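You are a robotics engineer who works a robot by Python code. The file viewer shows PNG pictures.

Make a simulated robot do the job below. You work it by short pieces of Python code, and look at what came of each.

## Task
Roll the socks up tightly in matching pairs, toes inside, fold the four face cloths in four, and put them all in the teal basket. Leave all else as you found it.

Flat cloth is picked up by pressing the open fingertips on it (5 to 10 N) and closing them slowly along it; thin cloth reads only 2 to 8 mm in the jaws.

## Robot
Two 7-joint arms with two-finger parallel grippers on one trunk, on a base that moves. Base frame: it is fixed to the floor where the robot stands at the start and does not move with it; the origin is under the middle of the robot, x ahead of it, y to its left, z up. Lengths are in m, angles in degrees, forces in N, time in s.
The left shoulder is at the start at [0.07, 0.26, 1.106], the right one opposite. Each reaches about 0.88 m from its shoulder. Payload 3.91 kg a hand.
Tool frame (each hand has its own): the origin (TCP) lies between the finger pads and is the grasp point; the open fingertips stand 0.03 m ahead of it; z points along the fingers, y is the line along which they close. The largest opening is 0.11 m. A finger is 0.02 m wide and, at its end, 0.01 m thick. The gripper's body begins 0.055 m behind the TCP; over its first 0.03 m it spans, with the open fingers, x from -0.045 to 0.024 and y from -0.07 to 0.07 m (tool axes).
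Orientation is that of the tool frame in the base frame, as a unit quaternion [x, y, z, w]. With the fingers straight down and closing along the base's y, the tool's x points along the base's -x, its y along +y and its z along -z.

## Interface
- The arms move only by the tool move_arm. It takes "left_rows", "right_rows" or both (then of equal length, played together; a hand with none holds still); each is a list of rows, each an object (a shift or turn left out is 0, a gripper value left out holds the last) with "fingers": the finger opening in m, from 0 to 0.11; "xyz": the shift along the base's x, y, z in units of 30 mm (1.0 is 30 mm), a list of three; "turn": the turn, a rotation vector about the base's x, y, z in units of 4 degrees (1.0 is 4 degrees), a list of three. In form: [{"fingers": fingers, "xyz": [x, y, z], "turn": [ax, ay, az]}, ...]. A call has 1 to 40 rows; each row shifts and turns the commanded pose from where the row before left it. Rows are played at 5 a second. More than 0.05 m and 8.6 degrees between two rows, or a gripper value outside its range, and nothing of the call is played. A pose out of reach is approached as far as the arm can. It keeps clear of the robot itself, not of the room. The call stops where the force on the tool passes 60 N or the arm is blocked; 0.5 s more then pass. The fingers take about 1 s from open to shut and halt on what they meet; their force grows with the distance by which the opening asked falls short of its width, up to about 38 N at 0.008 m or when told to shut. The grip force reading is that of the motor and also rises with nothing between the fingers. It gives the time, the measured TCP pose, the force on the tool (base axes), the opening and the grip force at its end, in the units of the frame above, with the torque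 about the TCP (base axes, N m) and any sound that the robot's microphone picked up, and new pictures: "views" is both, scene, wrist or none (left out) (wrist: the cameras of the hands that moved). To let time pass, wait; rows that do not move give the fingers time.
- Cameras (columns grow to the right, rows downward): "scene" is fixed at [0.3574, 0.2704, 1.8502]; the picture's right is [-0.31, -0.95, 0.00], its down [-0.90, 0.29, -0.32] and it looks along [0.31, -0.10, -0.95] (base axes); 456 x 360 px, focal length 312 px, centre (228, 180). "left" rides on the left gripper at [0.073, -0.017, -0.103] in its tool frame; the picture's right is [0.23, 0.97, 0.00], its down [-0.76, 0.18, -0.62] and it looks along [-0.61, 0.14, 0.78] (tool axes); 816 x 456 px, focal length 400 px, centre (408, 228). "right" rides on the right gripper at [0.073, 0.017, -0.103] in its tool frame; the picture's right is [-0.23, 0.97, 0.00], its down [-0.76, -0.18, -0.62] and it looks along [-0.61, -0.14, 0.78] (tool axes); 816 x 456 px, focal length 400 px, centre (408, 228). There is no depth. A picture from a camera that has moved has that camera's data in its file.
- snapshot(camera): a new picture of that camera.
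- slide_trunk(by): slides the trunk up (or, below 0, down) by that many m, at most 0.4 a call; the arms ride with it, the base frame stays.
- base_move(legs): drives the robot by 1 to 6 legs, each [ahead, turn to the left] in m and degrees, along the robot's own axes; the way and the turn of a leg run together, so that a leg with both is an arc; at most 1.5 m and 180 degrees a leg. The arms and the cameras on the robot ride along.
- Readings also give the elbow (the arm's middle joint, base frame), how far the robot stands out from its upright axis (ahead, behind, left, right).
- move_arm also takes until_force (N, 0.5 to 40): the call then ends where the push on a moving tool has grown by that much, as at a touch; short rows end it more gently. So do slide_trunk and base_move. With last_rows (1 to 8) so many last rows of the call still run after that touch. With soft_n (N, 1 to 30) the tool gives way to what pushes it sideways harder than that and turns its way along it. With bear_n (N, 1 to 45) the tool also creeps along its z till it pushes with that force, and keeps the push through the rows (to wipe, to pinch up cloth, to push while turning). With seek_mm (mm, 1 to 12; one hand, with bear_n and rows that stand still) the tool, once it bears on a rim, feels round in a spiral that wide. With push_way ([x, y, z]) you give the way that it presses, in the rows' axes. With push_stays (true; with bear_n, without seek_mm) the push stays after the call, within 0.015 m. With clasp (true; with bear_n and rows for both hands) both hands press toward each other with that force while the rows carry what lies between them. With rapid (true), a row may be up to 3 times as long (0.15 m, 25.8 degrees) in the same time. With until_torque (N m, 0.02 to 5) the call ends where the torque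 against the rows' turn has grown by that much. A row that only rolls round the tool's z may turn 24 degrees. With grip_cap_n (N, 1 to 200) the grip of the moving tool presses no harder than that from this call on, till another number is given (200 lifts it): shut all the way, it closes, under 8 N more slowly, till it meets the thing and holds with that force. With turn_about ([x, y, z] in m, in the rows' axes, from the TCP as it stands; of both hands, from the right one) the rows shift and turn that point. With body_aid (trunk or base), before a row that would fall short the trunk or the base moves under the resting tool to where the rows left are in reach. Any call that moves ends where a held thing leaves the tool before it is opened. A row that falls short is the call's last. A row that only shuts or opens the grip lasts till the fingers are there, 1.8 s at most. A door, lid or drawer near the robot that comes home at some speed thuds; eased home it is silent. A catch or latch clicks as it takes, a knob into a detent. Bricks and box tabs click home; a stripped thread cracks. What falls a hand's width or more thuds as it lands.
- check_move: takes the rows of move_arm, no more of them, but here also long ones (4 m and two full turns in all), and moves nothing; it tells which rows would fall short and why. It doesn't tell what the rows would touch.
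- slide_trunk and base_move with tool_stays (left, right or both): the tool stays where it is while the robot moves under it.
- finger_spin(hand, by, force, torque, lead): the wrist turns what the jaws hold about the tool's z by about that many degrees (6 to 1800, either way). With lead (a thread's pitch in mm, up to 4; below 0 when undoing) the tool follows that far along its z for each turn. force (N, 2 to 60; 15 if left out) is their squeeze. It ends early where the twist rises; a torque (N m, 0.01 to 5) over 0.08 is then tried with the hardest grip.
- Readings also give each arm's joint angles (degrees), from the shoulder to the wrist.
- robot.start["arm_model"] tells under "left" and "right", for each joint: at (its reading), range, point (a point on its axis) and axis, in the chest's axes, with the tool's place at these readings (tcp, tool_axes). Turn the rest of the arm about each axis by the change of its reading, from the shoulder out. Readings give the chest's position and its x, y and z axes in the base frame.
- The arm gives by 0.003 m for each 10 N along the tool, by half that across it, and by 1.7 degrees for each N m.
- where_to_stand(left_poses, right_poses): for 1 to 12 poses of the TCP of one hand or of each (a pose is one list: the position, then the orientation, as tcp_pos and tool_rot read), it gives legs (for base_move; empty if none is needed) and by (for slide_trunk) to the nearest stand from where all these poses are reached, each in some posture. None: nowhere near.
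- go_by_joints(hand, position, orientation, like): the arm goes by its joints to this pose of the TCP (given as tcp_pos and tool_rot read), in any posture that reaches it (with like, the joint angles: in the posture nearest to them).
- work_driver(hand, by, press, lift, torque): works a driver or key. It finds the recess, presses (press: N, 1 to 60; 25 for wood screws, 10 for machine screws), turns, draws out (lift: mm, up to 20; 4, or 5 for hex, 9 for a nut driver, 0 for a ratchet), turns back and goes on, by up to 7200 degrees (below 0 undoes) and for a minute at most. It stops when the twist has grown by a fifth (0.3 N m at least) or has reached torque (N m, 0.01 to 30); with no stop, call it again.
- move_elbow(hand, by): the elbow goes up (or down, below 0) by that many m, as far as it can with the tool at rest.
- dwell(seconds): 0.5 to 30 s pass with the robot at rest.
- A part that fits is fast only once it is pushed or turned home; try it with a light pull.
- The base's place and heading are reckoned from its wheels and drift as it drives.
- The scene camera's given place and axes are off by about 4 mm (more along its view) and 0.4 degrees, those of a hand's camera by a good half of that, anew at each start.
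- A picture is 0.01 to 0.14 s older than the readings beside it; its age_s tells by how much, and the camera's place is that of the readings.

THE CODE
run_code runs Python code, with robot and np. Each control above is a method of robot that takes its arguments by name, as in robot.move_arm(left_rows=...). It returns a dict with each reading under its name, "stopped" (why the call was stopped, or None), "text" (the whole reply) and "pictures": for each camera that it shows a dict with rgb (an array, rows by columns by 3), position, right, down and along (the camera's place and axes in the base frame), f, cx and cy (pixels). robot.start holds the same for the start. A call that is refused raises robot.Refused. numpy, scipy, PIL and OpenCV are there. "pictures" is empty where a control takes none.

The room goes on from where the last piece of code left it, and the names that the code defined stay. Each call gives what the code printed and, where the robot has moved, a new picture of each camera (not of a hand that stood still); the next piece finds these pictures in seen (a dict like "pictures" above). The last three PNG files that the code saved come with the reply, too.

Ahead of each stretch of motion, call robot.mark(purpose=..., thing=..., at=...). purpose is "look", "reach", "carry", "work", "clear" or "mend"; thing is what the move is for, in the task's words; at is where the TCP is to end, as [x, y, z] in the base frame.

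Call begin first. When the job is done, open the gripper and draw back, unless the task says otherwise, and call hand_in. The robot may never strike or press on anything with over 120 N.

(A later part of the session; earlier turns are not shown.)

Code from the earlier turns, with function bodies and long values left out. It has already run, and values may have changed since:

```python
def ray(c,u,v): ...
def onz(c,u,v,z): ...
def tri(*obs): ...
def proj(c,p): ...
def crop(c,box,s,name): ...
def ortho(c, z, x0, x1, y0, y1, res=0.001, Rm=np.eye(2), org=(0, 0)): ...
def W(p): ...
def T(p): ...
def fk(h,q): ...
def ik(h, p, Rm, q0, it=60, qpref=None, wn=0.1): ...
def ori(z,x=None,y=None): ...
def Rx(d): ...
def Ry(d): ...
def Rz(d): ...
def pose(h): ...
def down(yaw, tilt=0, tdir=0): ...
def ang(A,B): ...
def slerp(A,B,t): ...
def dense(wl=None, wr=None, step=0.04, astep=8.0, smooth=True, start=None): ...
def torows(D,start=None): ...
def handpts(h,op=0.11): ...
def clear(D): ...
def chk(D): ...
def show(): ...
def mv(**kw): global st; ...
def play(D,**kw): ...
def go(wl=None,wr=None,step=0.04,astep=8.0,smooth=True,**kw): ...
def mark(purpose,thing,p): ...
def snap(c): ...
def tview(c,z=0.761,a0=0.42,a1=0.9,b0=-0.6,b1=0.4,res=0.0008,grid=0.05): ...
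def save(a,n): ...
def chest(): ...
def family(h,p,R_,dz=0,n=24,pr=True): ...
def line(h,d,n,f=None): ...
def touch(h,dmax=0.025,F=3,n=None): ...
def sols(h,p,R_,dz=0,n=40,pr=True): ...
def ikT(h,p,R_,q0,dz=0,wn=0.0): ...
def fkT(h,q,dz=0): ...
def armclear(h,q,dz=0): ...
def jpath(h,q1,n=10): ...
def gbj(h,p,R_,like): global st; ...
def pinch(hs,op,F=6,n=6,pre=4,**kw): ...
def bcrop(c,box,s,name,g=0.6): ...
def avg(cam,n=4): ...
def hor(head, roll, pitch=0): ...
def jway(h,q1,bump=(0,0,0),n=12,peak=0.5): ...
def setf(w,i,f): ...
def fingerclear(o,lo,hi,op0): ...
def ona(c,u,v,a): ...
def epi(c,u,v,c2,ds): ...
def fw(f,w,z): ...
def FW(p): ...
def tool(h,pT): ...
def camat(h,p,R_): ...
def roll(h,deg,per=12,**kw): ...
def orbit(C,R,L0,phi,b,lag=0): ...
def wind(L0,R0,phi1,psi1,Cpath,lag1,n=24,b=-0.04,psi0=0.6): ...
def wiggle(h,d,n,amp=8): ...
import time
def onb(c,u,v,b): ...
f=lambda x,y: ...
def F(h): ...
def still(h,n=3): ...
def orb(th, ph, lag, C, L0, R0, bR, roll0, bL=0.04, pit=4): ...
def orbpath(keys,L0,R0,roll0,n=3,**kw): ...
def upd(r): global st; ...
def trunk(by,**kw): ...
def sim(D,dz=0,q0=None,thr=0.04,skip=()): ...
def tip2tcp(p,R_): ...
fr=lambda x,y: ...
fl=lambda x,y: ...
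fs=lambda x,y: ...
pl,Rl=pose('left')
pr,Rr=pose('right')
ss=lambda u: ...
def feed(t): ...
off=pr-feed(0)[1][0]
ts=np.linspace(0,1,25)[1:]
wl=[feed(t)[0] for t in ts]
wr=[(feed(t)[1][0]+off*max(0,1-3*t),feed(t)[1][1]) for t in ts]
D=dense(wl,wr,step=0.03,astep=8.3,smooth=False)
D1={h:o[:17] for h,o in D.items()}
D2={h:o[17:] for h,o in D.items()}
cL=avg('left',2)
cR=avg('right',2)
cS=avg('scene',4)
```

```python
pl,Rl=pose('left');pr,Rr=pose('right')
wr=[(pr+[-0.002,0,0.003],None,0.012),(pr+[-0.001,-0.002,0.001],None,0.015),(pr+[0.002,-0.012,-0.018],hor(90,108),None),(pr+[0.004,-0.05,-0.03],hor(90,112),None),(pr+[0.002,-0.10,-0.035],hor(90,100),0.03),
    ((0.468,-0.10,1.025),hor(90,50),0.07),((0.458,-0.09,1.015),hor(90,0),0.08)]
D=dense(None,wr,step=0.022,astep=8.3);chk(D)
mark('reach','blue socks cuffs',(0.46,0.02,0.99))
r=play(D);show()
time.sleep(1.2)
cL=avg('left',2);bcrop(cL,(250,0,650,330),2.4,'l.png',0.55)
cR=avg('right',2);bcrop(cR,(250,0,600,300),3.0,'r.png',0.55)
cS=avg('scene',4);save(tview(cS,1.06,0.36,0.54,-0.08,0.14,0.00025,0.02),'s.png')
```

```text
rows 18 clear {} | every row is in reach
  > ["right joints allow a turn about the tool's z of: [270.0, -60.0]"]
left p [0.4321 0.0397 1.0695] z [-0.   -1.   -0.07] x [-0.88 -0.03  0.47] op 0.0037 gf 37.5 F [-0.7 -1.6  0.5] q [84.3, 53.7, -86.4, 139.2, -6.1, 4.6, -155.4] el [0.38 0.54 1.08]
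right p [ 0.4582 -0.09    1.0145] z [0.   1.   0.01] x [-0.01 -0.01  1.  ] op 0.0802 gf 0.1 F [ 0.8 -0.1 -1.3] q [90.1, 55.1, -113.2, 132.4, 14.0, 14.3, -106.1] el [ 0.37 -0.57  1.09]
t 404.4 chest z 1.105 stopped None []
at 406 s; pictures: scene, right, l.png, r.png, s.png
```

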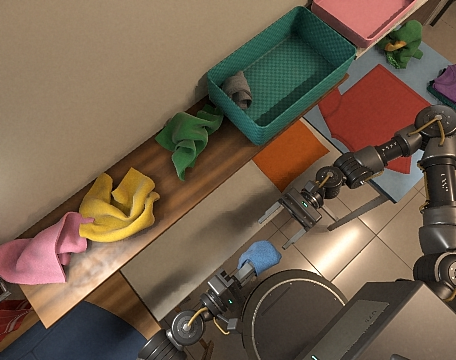

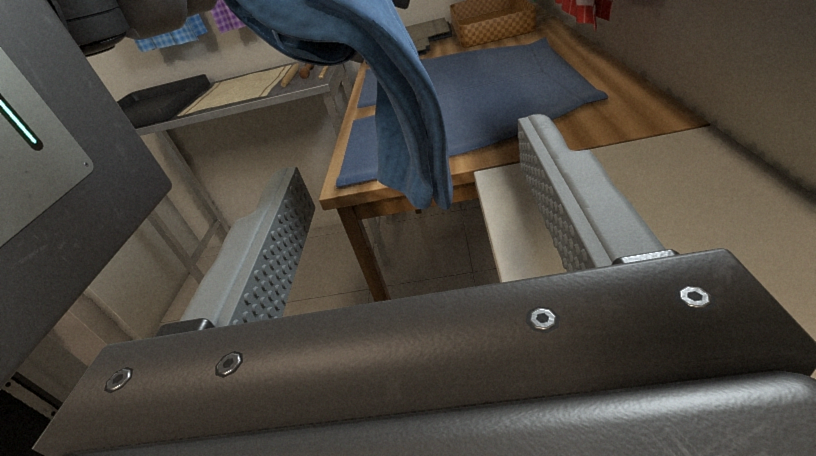

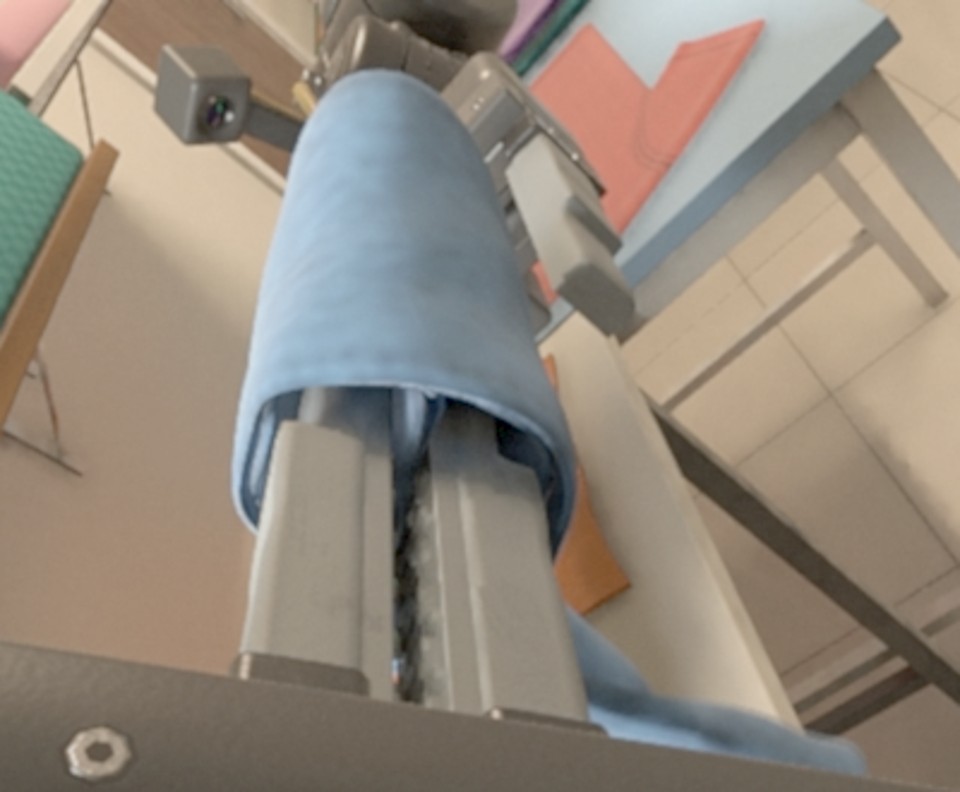

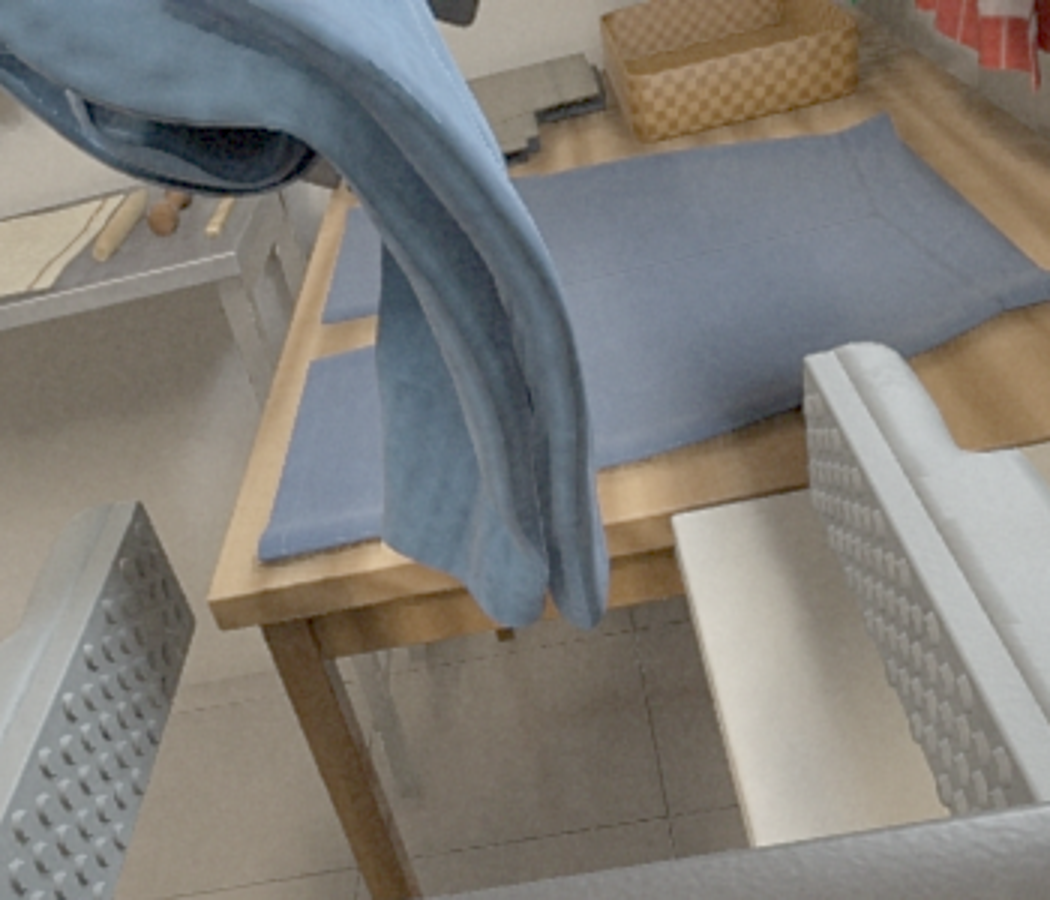

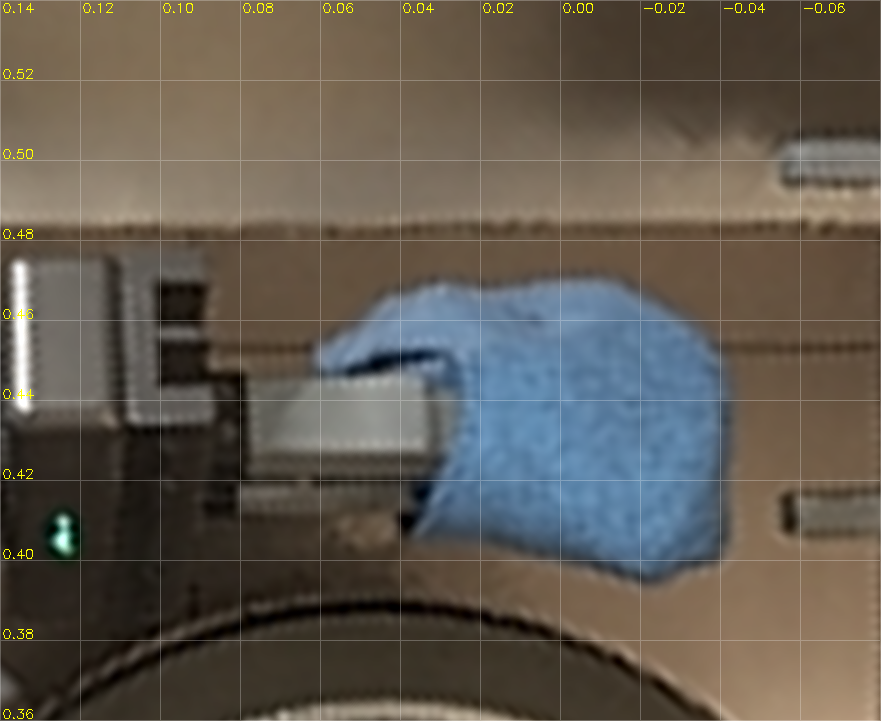

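```python
fr=lambda x,y:(250+x/3,y/3)
p,e=tri((cR,*fr(385,542)),(cL,250+858/2.4,750/2.4));print(T(p).round(3),e)
for n,uv in [('instep',fr(385,542)),('heel in',fr(520,627)),('heel out',fr(590,627)),('out mid',fr(590,400)),('in mid',fr(380,400))]:
    print(n,[onb(cR,*uv,b).round(3) for b in (-0.01,0.005,0.02,0.04,0.06)])
```

```text
[0.424 0.032 0.957] [0.0008, 0.0008]
instep [array([ 0.434, -0.01 ,  0.981]), array([0.431, 0.005, 0.973]), array([0.428, 0.02 , 0.964]), array([0.423, 0.04 , 0.953]), array([0.419, 0.06 , 0.941])]
heel in [array([ 0.454, -0.01 ,  0.958]), array([0.452, 0.005, 0.947]), array([0.451, 0.02 , 0.937]), array([0.448, 0.04 , 0.923]), array([0.446, 0.06 , 0.909])]
heel out [array([ 0.467, -0.01 ,  0.955]), array([0.466, 0.005, 0.944]), array([0.465, 0.02 , 0.933]), array([0.465, 0.04 , 0.919]), array([0.464, 0.06 , 0.904])]
out mid [array([ 0.474, -0.01 ,  1.   ]), array([0.474, 0.005, 0.993]), array([0.474, 0.02 , 0.986]), array([0.474, 0.04 , 0.976]), array([0.474, 0.06 , 0.967])]
in mid [array([ 0.44 , -0.01 ,  1.008]), array([0.438, 0.005, 1.001]), array([0.435, 0.02 , 0.995]), array([0.431, 0.04 , 0.986]), array([0.428, 0.06 , 0.977])]
at 406 s; pictures: none, as the robot has not moved
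```

```python
Rg=hor(98,0);zd=Rg[:,2];pR=np.array([0.451,0.018,0.975])
D=dense(None,[(pR-0.07*zd+[0,0,0.003],Rg,0.075),(pR,Rg,0.07)],step=0.028)
D['right']+=[[pR,Rg,0.045],[pR,Rg,0.02],[pR,Rg,0.0],[pR,Rg,0.0]]
chk(D)
r=play(D);show()
mark('work','blue socks',(0.455,0.008,0.965))
D=dense(None,[((0.455,0.009,0.967),hor(90,0))],step=0.006);D['right']+=[D['right'][-1]]*3
r=play(D);show()
cR=avg('right',2);bcrop(cR,(150,0,620,320),2.4,'r.png',0.5)
cS=avg('scene',4);save(tview(cS,1.08,0.36,0.54,-0.08,0.14,0.00025,0.02),'s.png')
```

```text
rows 9 clear {} | every row is in reach
  > ["right joints allow a turn about the tool's z of: [280.0, -60.0]"]
left p [0.432  0.0398 1.0695] z [-0.   -1.   -0.07] x [-0.88 -0.03  0.47] op 0.0037 gf 37.8 F [-0.8 -2.3  0.6] q [84.2, 53.7, -86.4, 139.2, -6.1, 4.6, -155.5] el [0.38 0.54 1.08]
right p [0.4508 0.0179 0.9755] z [-0.14  0.99 -0.  ] x [0.01 0.   1.  ] op 0.0044 gf 37.9 F [ 0.9 -0.4 -1.1] q [84.0, 35.2, -111.6, 123.5, 15.0, 11.2, -107.6] el [ 0.45 -0.47  1.06]
t 413.4 chest z 1.1058 stopped None []
  > ["right joints allow a turn about the tool's z of: [280.0, -60.0]"]
left p [0.4321 0.0399 1.0692] z [-0.   -1.   -0.07] x [-0.88 -0.03  0.47] op 0.0037 gf 38.0 F [-0.8 -2.5 -0.2] q [84.2, 53.7, -86.5, 139.2, -6.1, 4.6, -155.5] el [0.38 0.54 1.08]
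right p [0.4556 0.0084 0.9672] z [-0.  1.  0.] x [-0. -0.  1.] op 0.0044 gf 38.3 F [ 0.4  0.2 -0.1] q [81.1, 37.6, -111.5, 127.2, 17.0, 2.6, -111.8] el [ 0.44 -0.48  1.05]
t 414.7 chest z 1.1058 stopped None []
at 416 s; pictures: scene, right, r.png, s.png
```

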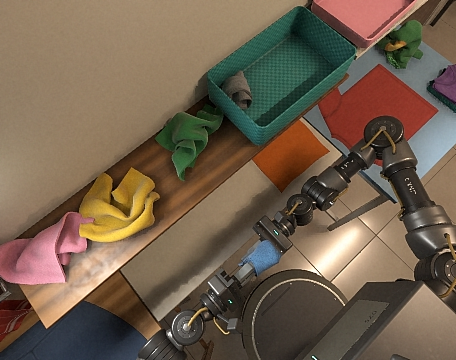

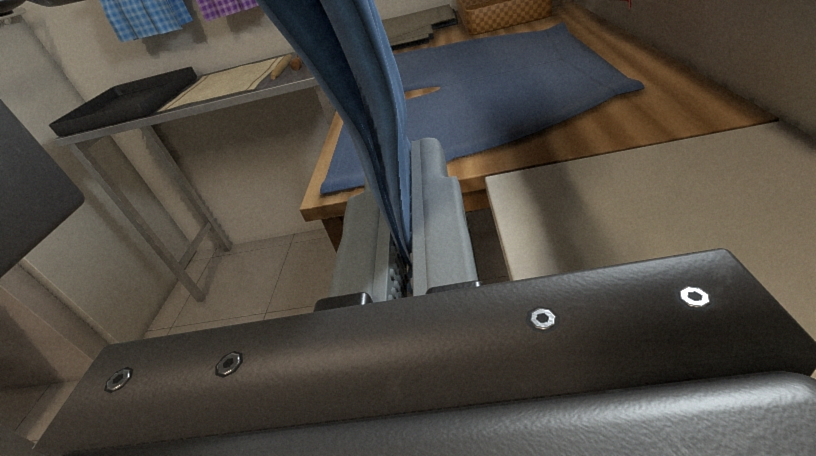

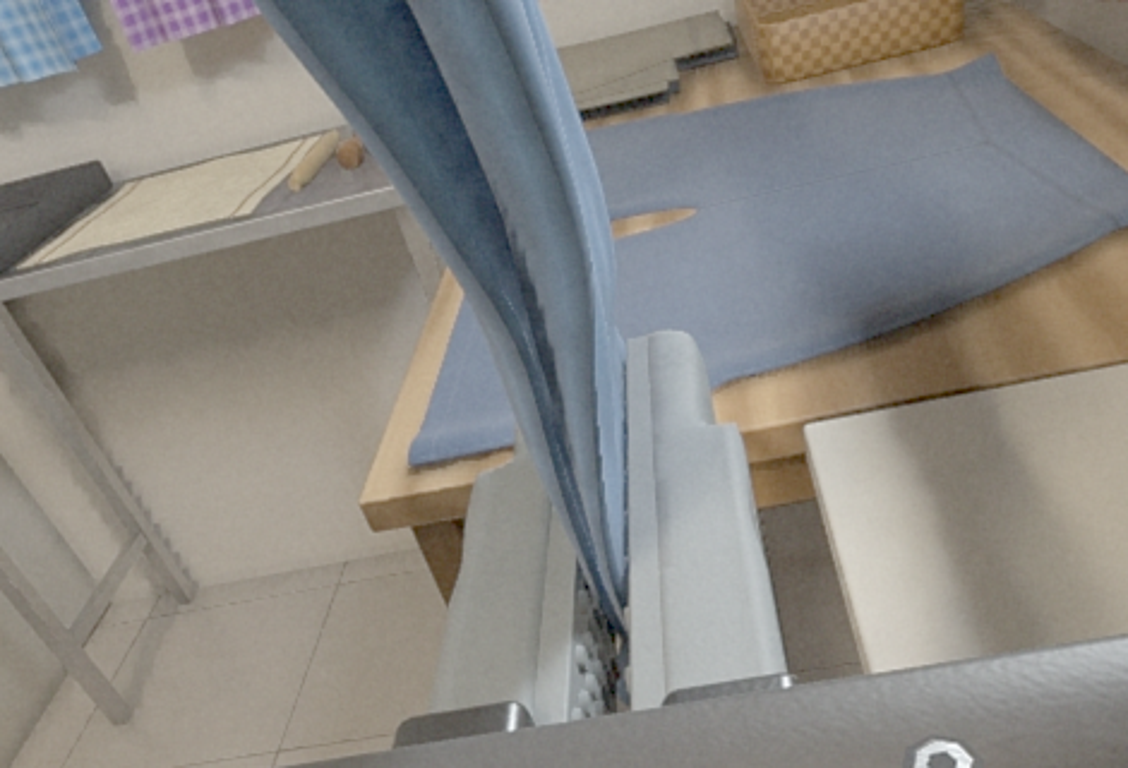

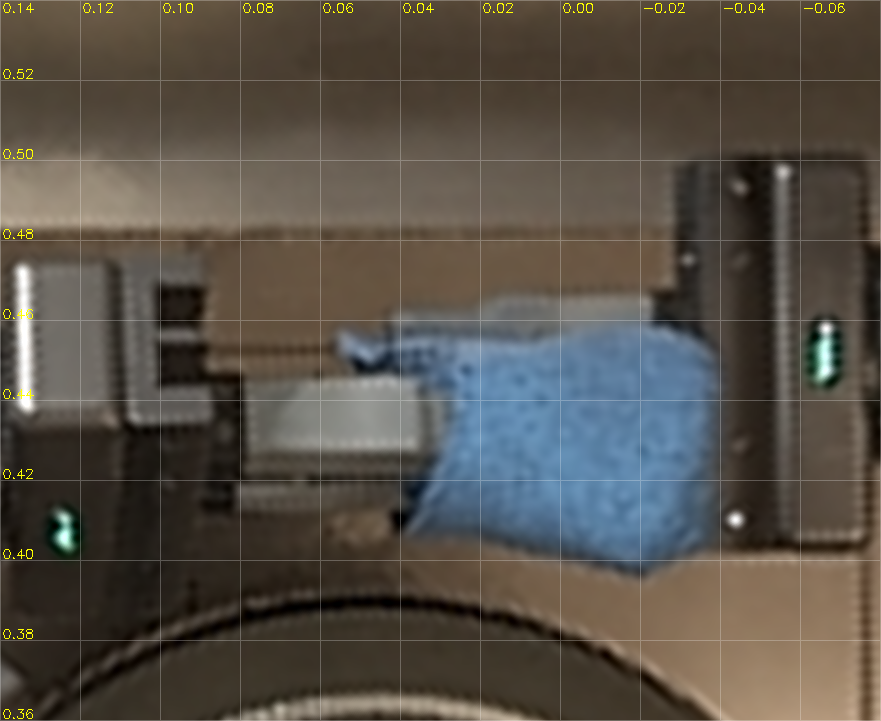

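```python
pl,Rl=pose('left');pr,Rr=pose('right')
keysB=[(0,0,0,pl[0],pl[2],pr[1]),(90,86,4,0.48,1.015,0.002),(180,155,14,0.462,0.965,0.0),(260,182,32,0.442,0.955,0.0),(335,186,52,0.435,0.955,0.0)]
fo=orbpath(keysB,0.103,0.021,62)
print(fo(0)[1][0].round(4),pr)
ths=np.linspace(0,180,19)[1:];W_=[fo(t) for t in ths]
D=dense([w[0] for w in W_],[w[1] for w in W_],step=0.03,astep=8.3,smooth=False);chk(D)
Wall=[fo(t) for t in np.linspace(0,335,34)[1:]];Da=dense([w[0] for w in Wall],[w[1] for w in Wall],step=0.03,astep=8.3,smooth=False);chk(Da);sim(Da)
```

```text
[0.4531 0.0084 0.9662] [0.4556 0.0084 0.9672]
rows 21 clear {} | every row is in reach
rows 37 clear {} | every row is in reach
left q [ 69.  53. -93. 133.  -2.   8. -27.] el [0.37 0.53 1.01] err 0.0 margin 6 {}
right q [  79.   38. -112.  122.   18.    8.  170.] el [ 0.44 -0.48  1.03] err 0.0 margin 2 {}
at 417 s; pictures: scene
```

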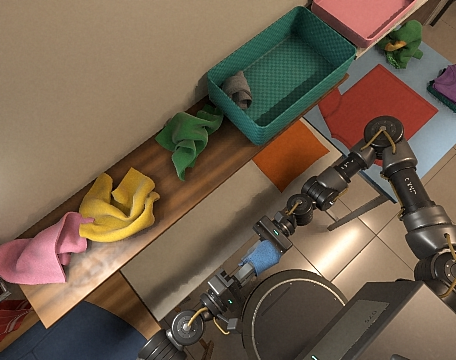

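```python
mark('work','blue socks',W_[-1][1][0])
r=play(D);show()
cR=avg('right',2);bcrop(cR,(0,0,816,330),1.6,'r.png',0.45)
cL=avg('left',2);bcrop(cL,(200,0,650,330),2.5,'l.png',0.6)
```

```text
> ["left joints allow a turn about the tool's z of: [20.0, -320.0]", "right joints allow a turn about the tool's z of: [110.0, -230.0]"]
left p [0.4629 0.0398 0.9669] z [ 0.   -1.   -0.06] x [-0.61 -0.05  0.79] op 0.0037 gf 38.1 F [ 0.4 -1.7  5.8] q [71.1, 51.5, -91.6, 129.2, -2.3, 10.9, -148.0] el [0.37 0.53 1.02]
right p [0.4382 0.0011 1.0102] z [-0.  1. -0.] x [ 0.24  0.   -0.97] op 0.0044 gf 36.9 F [-0.3 -0.1 -1.1] q [88.8, 39.0, -113.7, 133.6, 18.1, -1.9, 58.7] el [ 0.44 -0.49  1.09]
t 422.0 chest z 1.1048 stopped None []
at 422 s; pictures: scene, right, left, r.png, l.png
```

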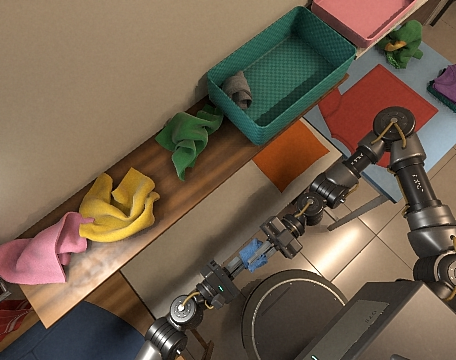

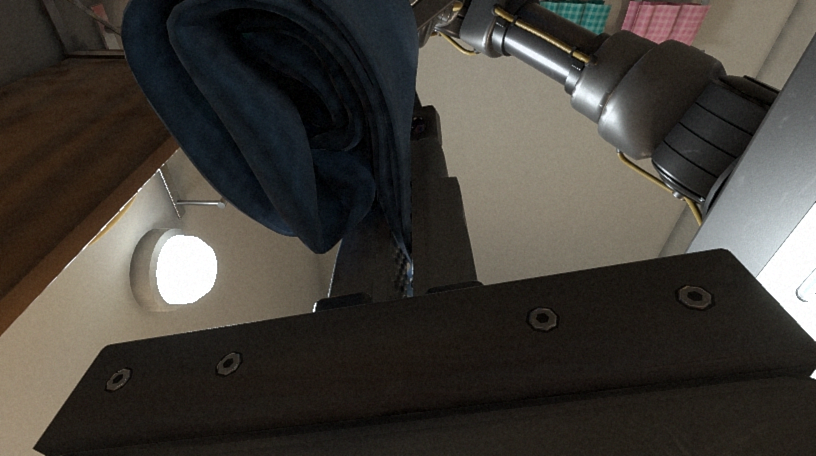

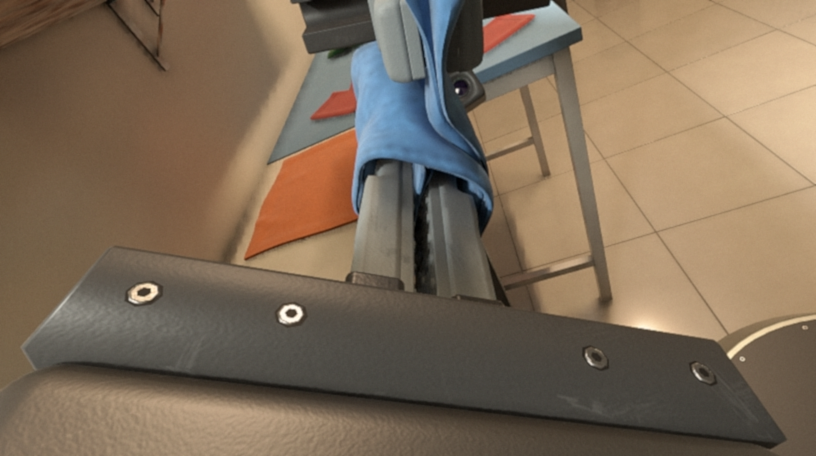

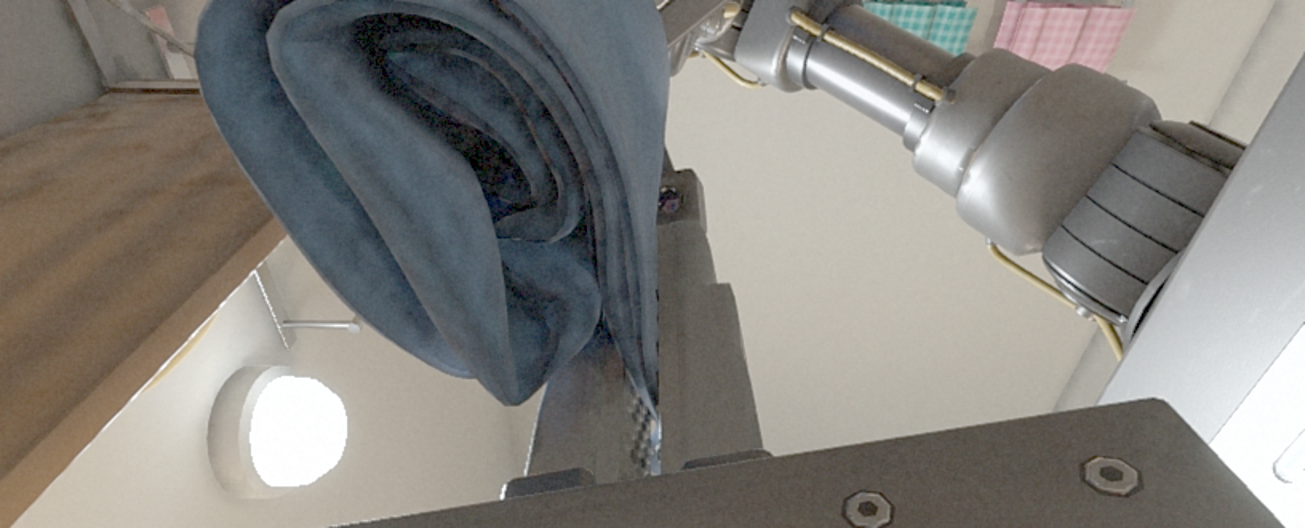

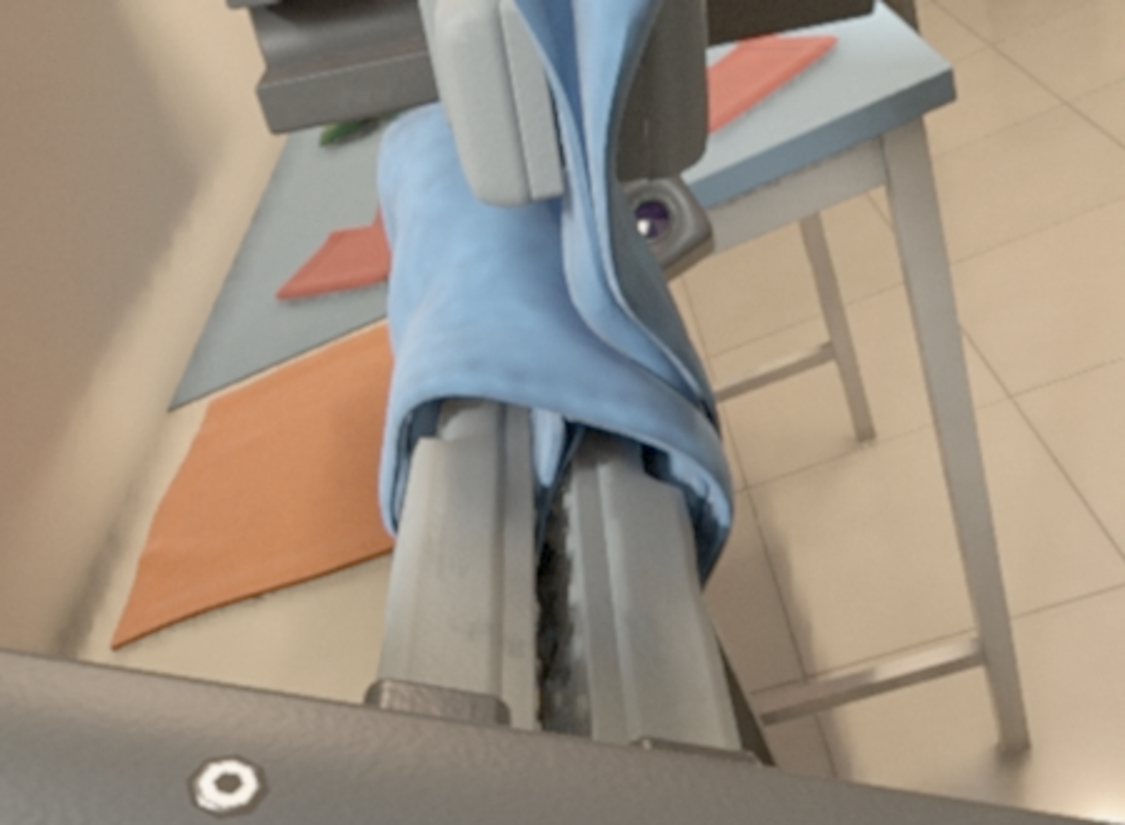

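```python
keysB=[(0,0,0,pl[0],pl[2],pr[1]),(90,86,4,0.48,1.015,0.002),(180,155,14,0.462,0.965,0.0),(260,172,32,0.442,0.955,0.0),(335,174,53,0.435,0.955,0.0)]
ths=np.linspace(180,335,17)[1:];W_=[orbpath(keysB,0.103-0.011*min(1,(t-180)/80),0.021,62)(t) for t in ths]
D=dense([w[0] for w in W_],[w[1] for w in W_],step=0.03,astep=8.3,smooth=False);chk(D)
mark('work','blue socks',W_[-1][1][0])
r=play(D);show()
cR=avg('right',2);bcrop(cR,(0,0,816,330),1.6,'r.png',0.45)
cL=avg('left',2);bcrop(cL,(200,0,650,330),2.5,'l.png',0.5)
cS=avg('scene',4);save(tview(cS,0.97,0.36,0.54,-0.08,0.14,0.00025,0.02),'s.png')
```

```text
rows 17 clear {} | every row is in reach
  > ["left joints allow a turn about the tool's z of: [150.0, -180.0]", "right joints allow a turn about the tool's z of: [0.0, -340.0]"]
left p [0.4338 0.0398 0.9527] z [-0.   -1.   -0.06] x [ 0.99  0.01 -0.16] op 0.0037 gf 38.0 F [-1.9 -2.  -0.9] q [67.9, 52.5, -92.7, 133.1, -1.8, 8.0, -15.1] el [0.36 0.53 1.01]
right p [ 0.4722 -0.0007  0.9457] z [0. 1. 0.] x [-0.98  0.    0.2 ] op 0.0044 gf 37.7 F [2.4 0.  0.9] q [79.7, 38.1, -113.0, 123.3, 18.2, 6.5, 169.1] el [ 0.44 -0.48  1.04]
t 426.0 chest z 1.1055 stopped None []
at 426 s; pictures: scene, right, left, r.png, l.png, s.png
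```

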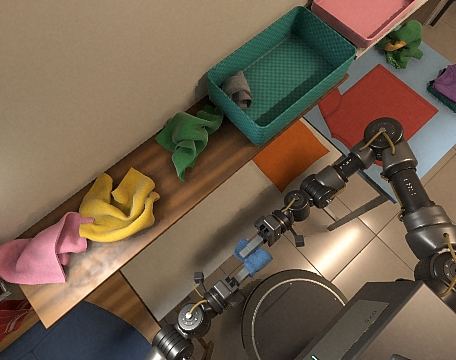

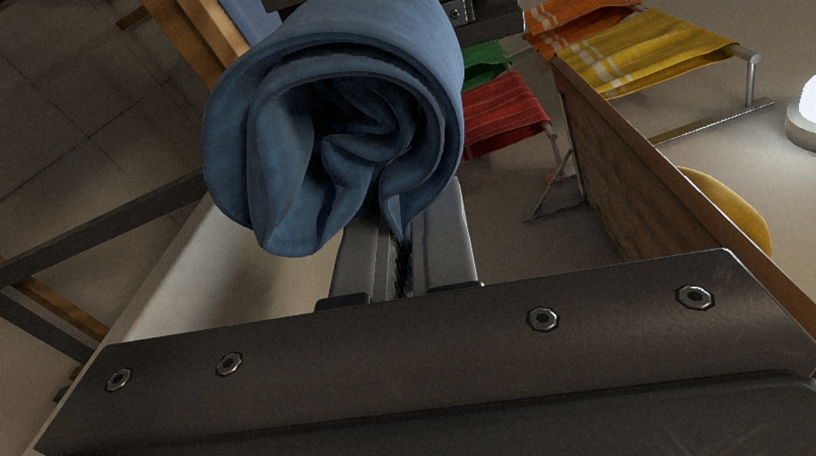

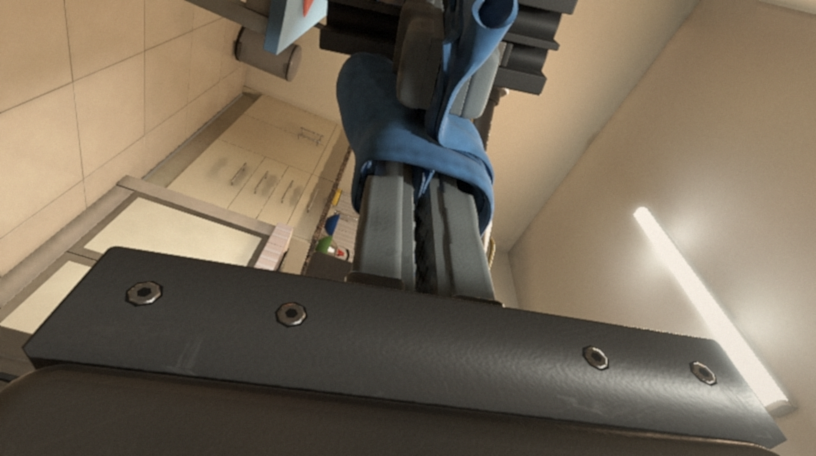

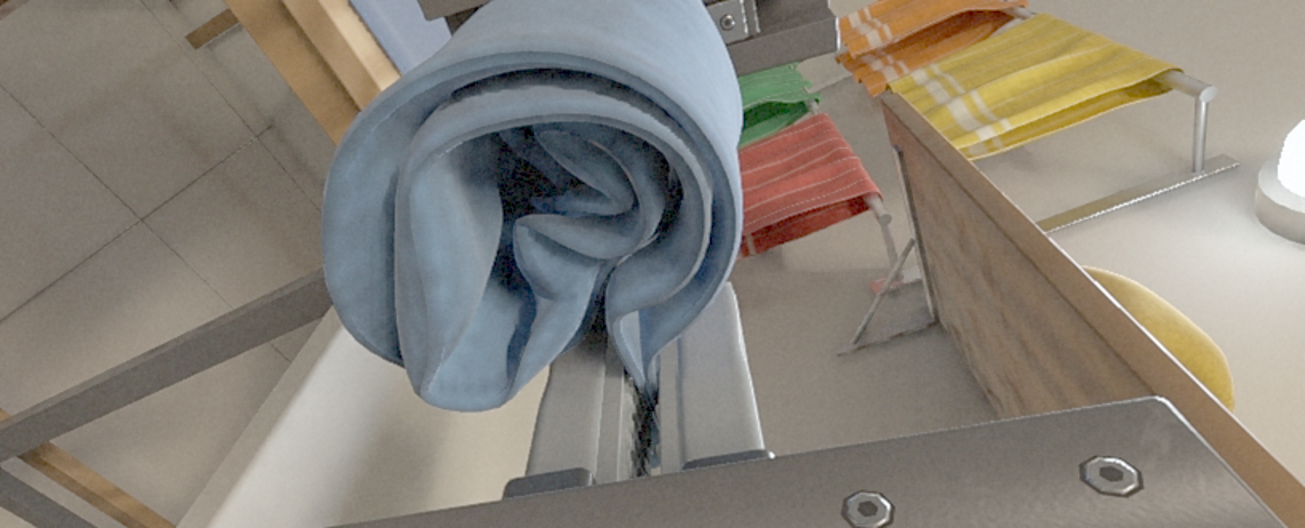

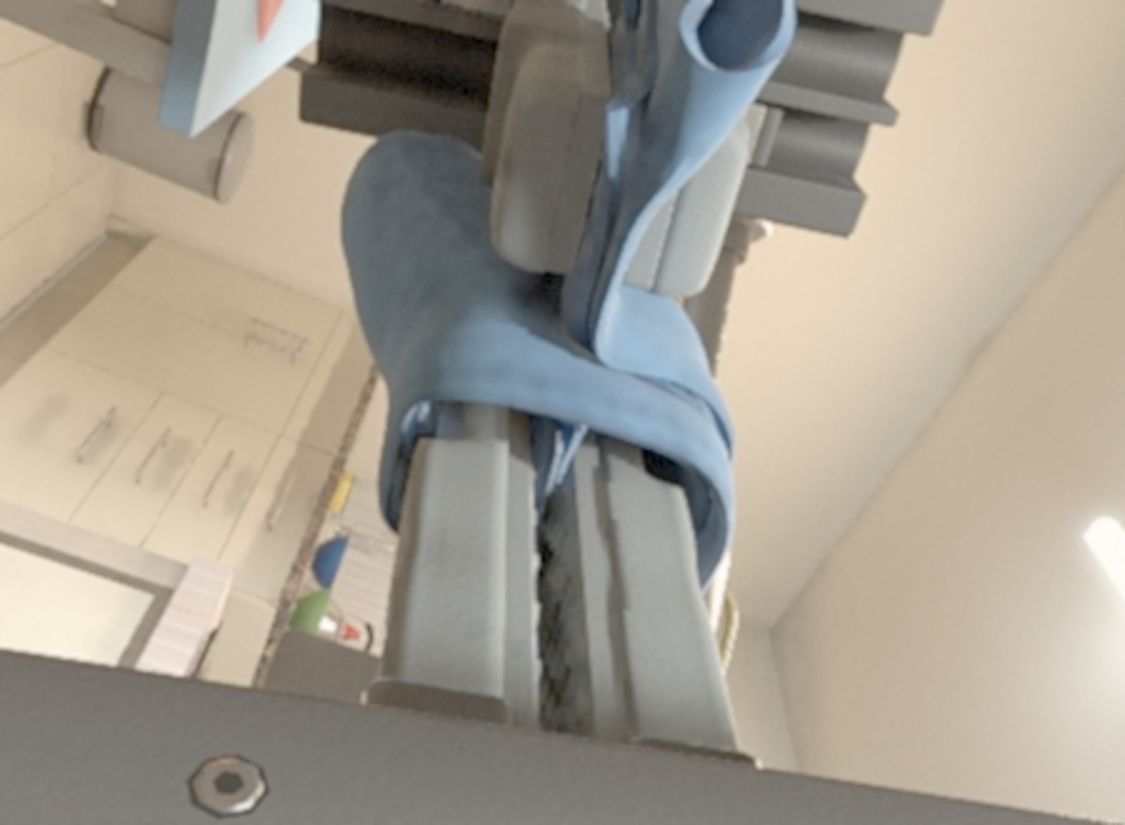

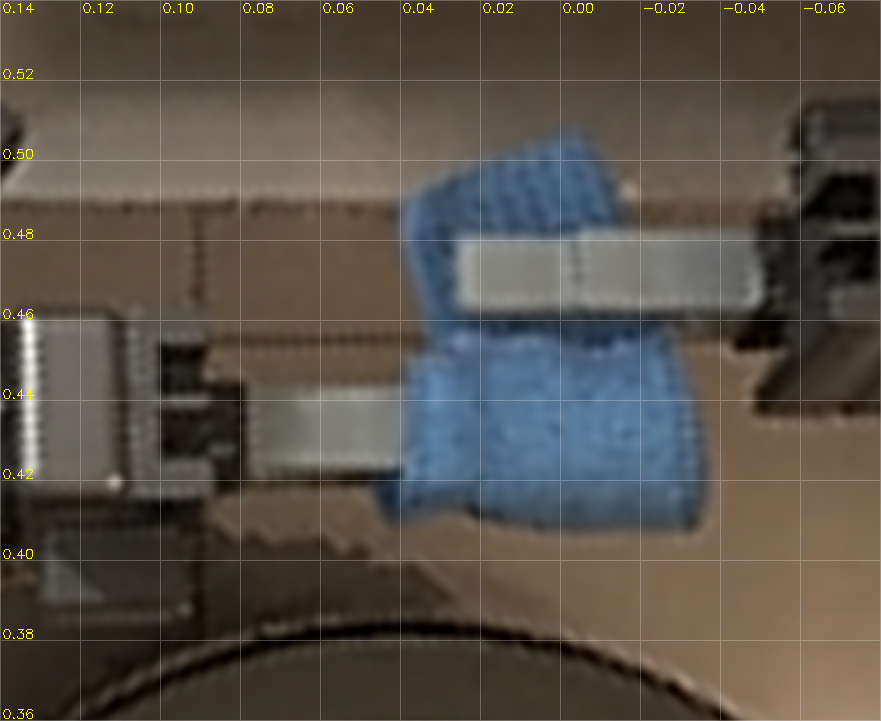

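```python
pl,Rl=pose('left');pr,Rr=pose('right')
wr=[(pr+[0,0,0.004],None,0.012),(pr+[0,0,0.003],None,0.014),(pr+[0.002,-0.008,-0.02],None,None),(pr+[0.006,-0.045,-0.035],hor(90,280),None),(pr+[0.005,-0.09,-0.03],hor(90,270,5),0.03),
    ((0.45,-0.09,0.98),hor(90,215,38),0.07),((0.437,-0.04,1.025),hor(90,180,68),0.095)]
D=dense(None,wr,step=0.025,astep=8.3);chk(D);sim(D)
mark('reach','blue sock roll',(0.4345,-0.008,0.953))
r=play(D);show()
time.sleep(0.5)
cR=avg('right',2);bcrop(cR,(200,0,650,330),2.6,'r.png',0.55)
cL=avg('left',2);bcrop(cL,(200,0,650,330),2.6,'l.png',0.55)
cS=avg('scene',4);save(tview(cS,0.97,0.36,0.54,-0.08,0.14,0.00025,0.02),'s.png')
```

```text
rows 18 clear {} | every row is in reach
right q [ 136.   18. -115.  128.  -33.   20.  119.] el [ 0.39 -0.36  1.36] err 0.0 margin 4 {}
  > ["right joints allow a turn about the tool's z of: [50.0, -290.0]"]
left p [0.4344 0.0399 0.953 ] z [ 0.   -1.   -0.06] x [ 0.99  0.01 -0.16] op 0.0037 gf 38.0 F [-1.  -2.5  1.2] q [67.9, 52.5, -92.6, 133.2, -1.7, 7.9, -15.3] el [0.36 0.53 1.01]
right p [ 0.4369 -0.04    1.0251] z [ 0.    0.37 -0.93] x [-0.   -0.93 -0.37] op 0.0955 gf 0.0 F [ 0.2 -0.4  0.1] q [137.0, 17.6, -115.1, 128.4, -33.0, 19.9, 119.5] el [ 0.39 -0.36  1.37]
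t 430.2 chest z 1.105 stopped None []
at 430 s; pictures: scene, right, r.png, l.png, s.png
```

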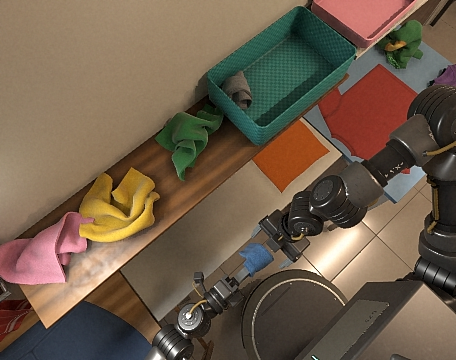

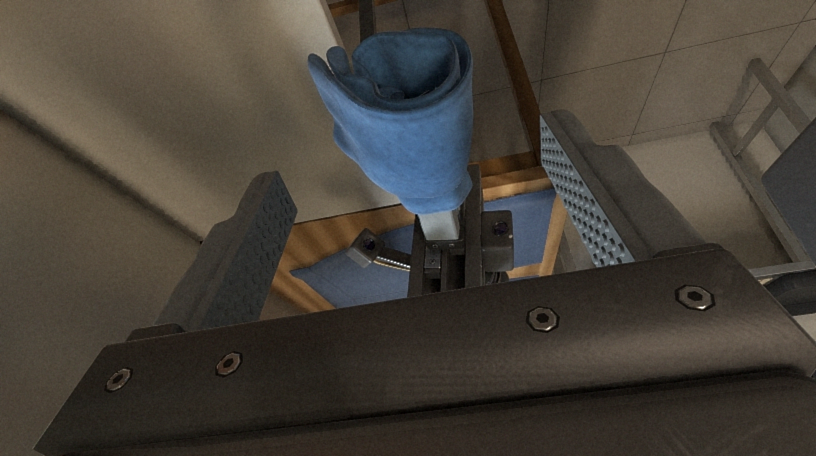

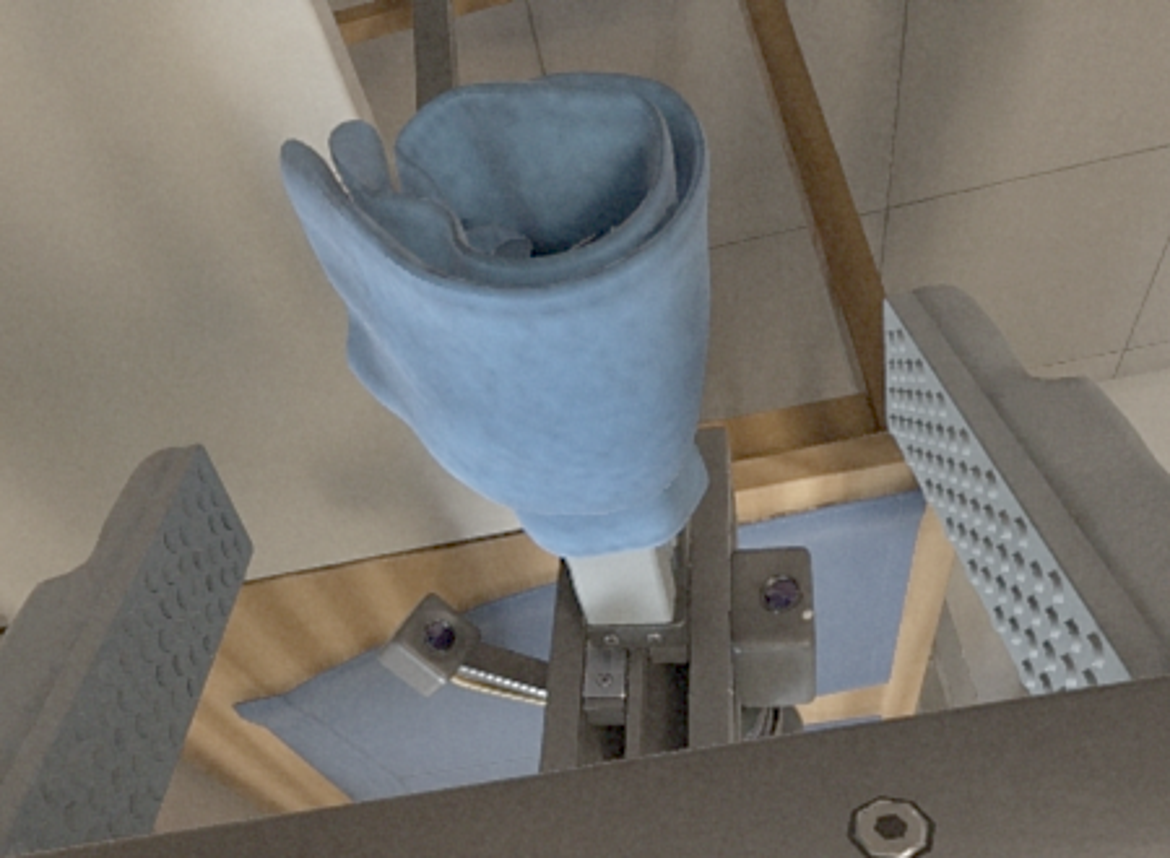

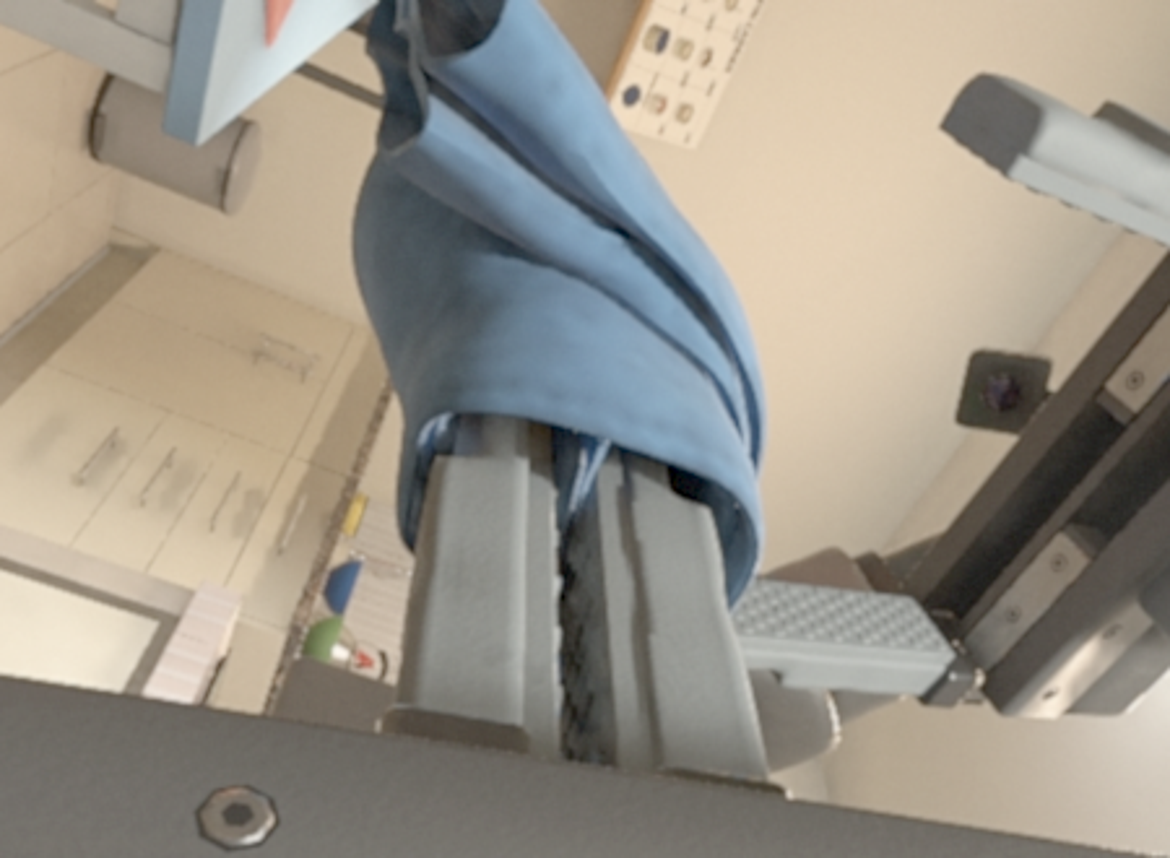

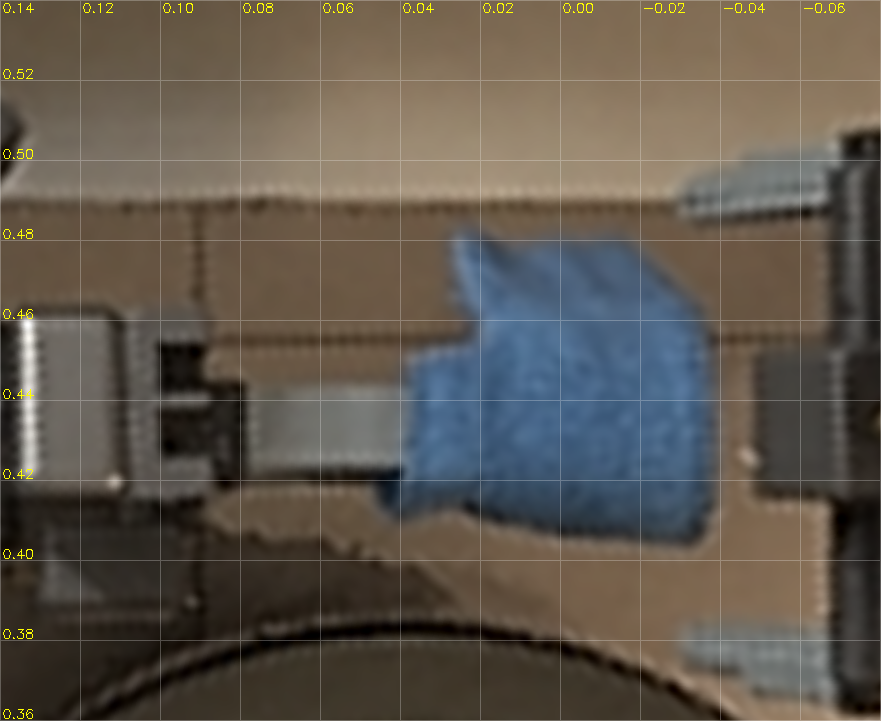

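```python
Rg=hor(90,180,82);pR=np.array([0.4335,-0.008,0.951])
D=dense(None,[((0.437,-0.016,1.0),hor(90,180,80),0.098),(pR+[0.003,0,0],Rg,0.095)],step=0.025)
D['right']+=[[pR+[0.002,0,0],Rg,0.07],[pR+[0.001,0,0],Rg,0.05],[pR,Rg,0.03],[pR,Rg,0.013],[pR,Rg,0.013]]
chk(D)
r=play(D);show()
cR=avg('right',2);bcrop(cR,(200,0,650,330),2.6,'r.png',0.5)
cL=avg('left',2);bcrop(cL,(200,0,650,330),2.6,'l.png',0.55)
```

```text
rows 9 clear {} | every row is in reach
  > ["right joints allow a turn about the tool's z of: [50.0, -300.0]"]
left p [0.4331 0.0417 0.9532] z [-0.   -1.   -0.06] x [ 0.99  0.01 -0.16] op 0.0037 gf 38.3 F [-5.1  3.2  2.4] q [67.9, 52.8, -92.7, 133.3, -1.7, 8.2, -15.1] el [0.36 0.53 1.01]
right p [ 0.4342 -0.009   0.9504] z [ 0.01  0.13 -0.99] x [-0.01 -0.99 -0.13] op 0.018 gf 23.2 F [ 4.1 -5.1  0.5] q [132.5, 0.1, -117.9, 122.7, -38.2, 18.1, 123.7] el [ 0.42 -0.25  1.35]
t 434.3 chest z 1.1051 stopped None []
at 434 s; pictures: scene, right, r.png, l.png
```

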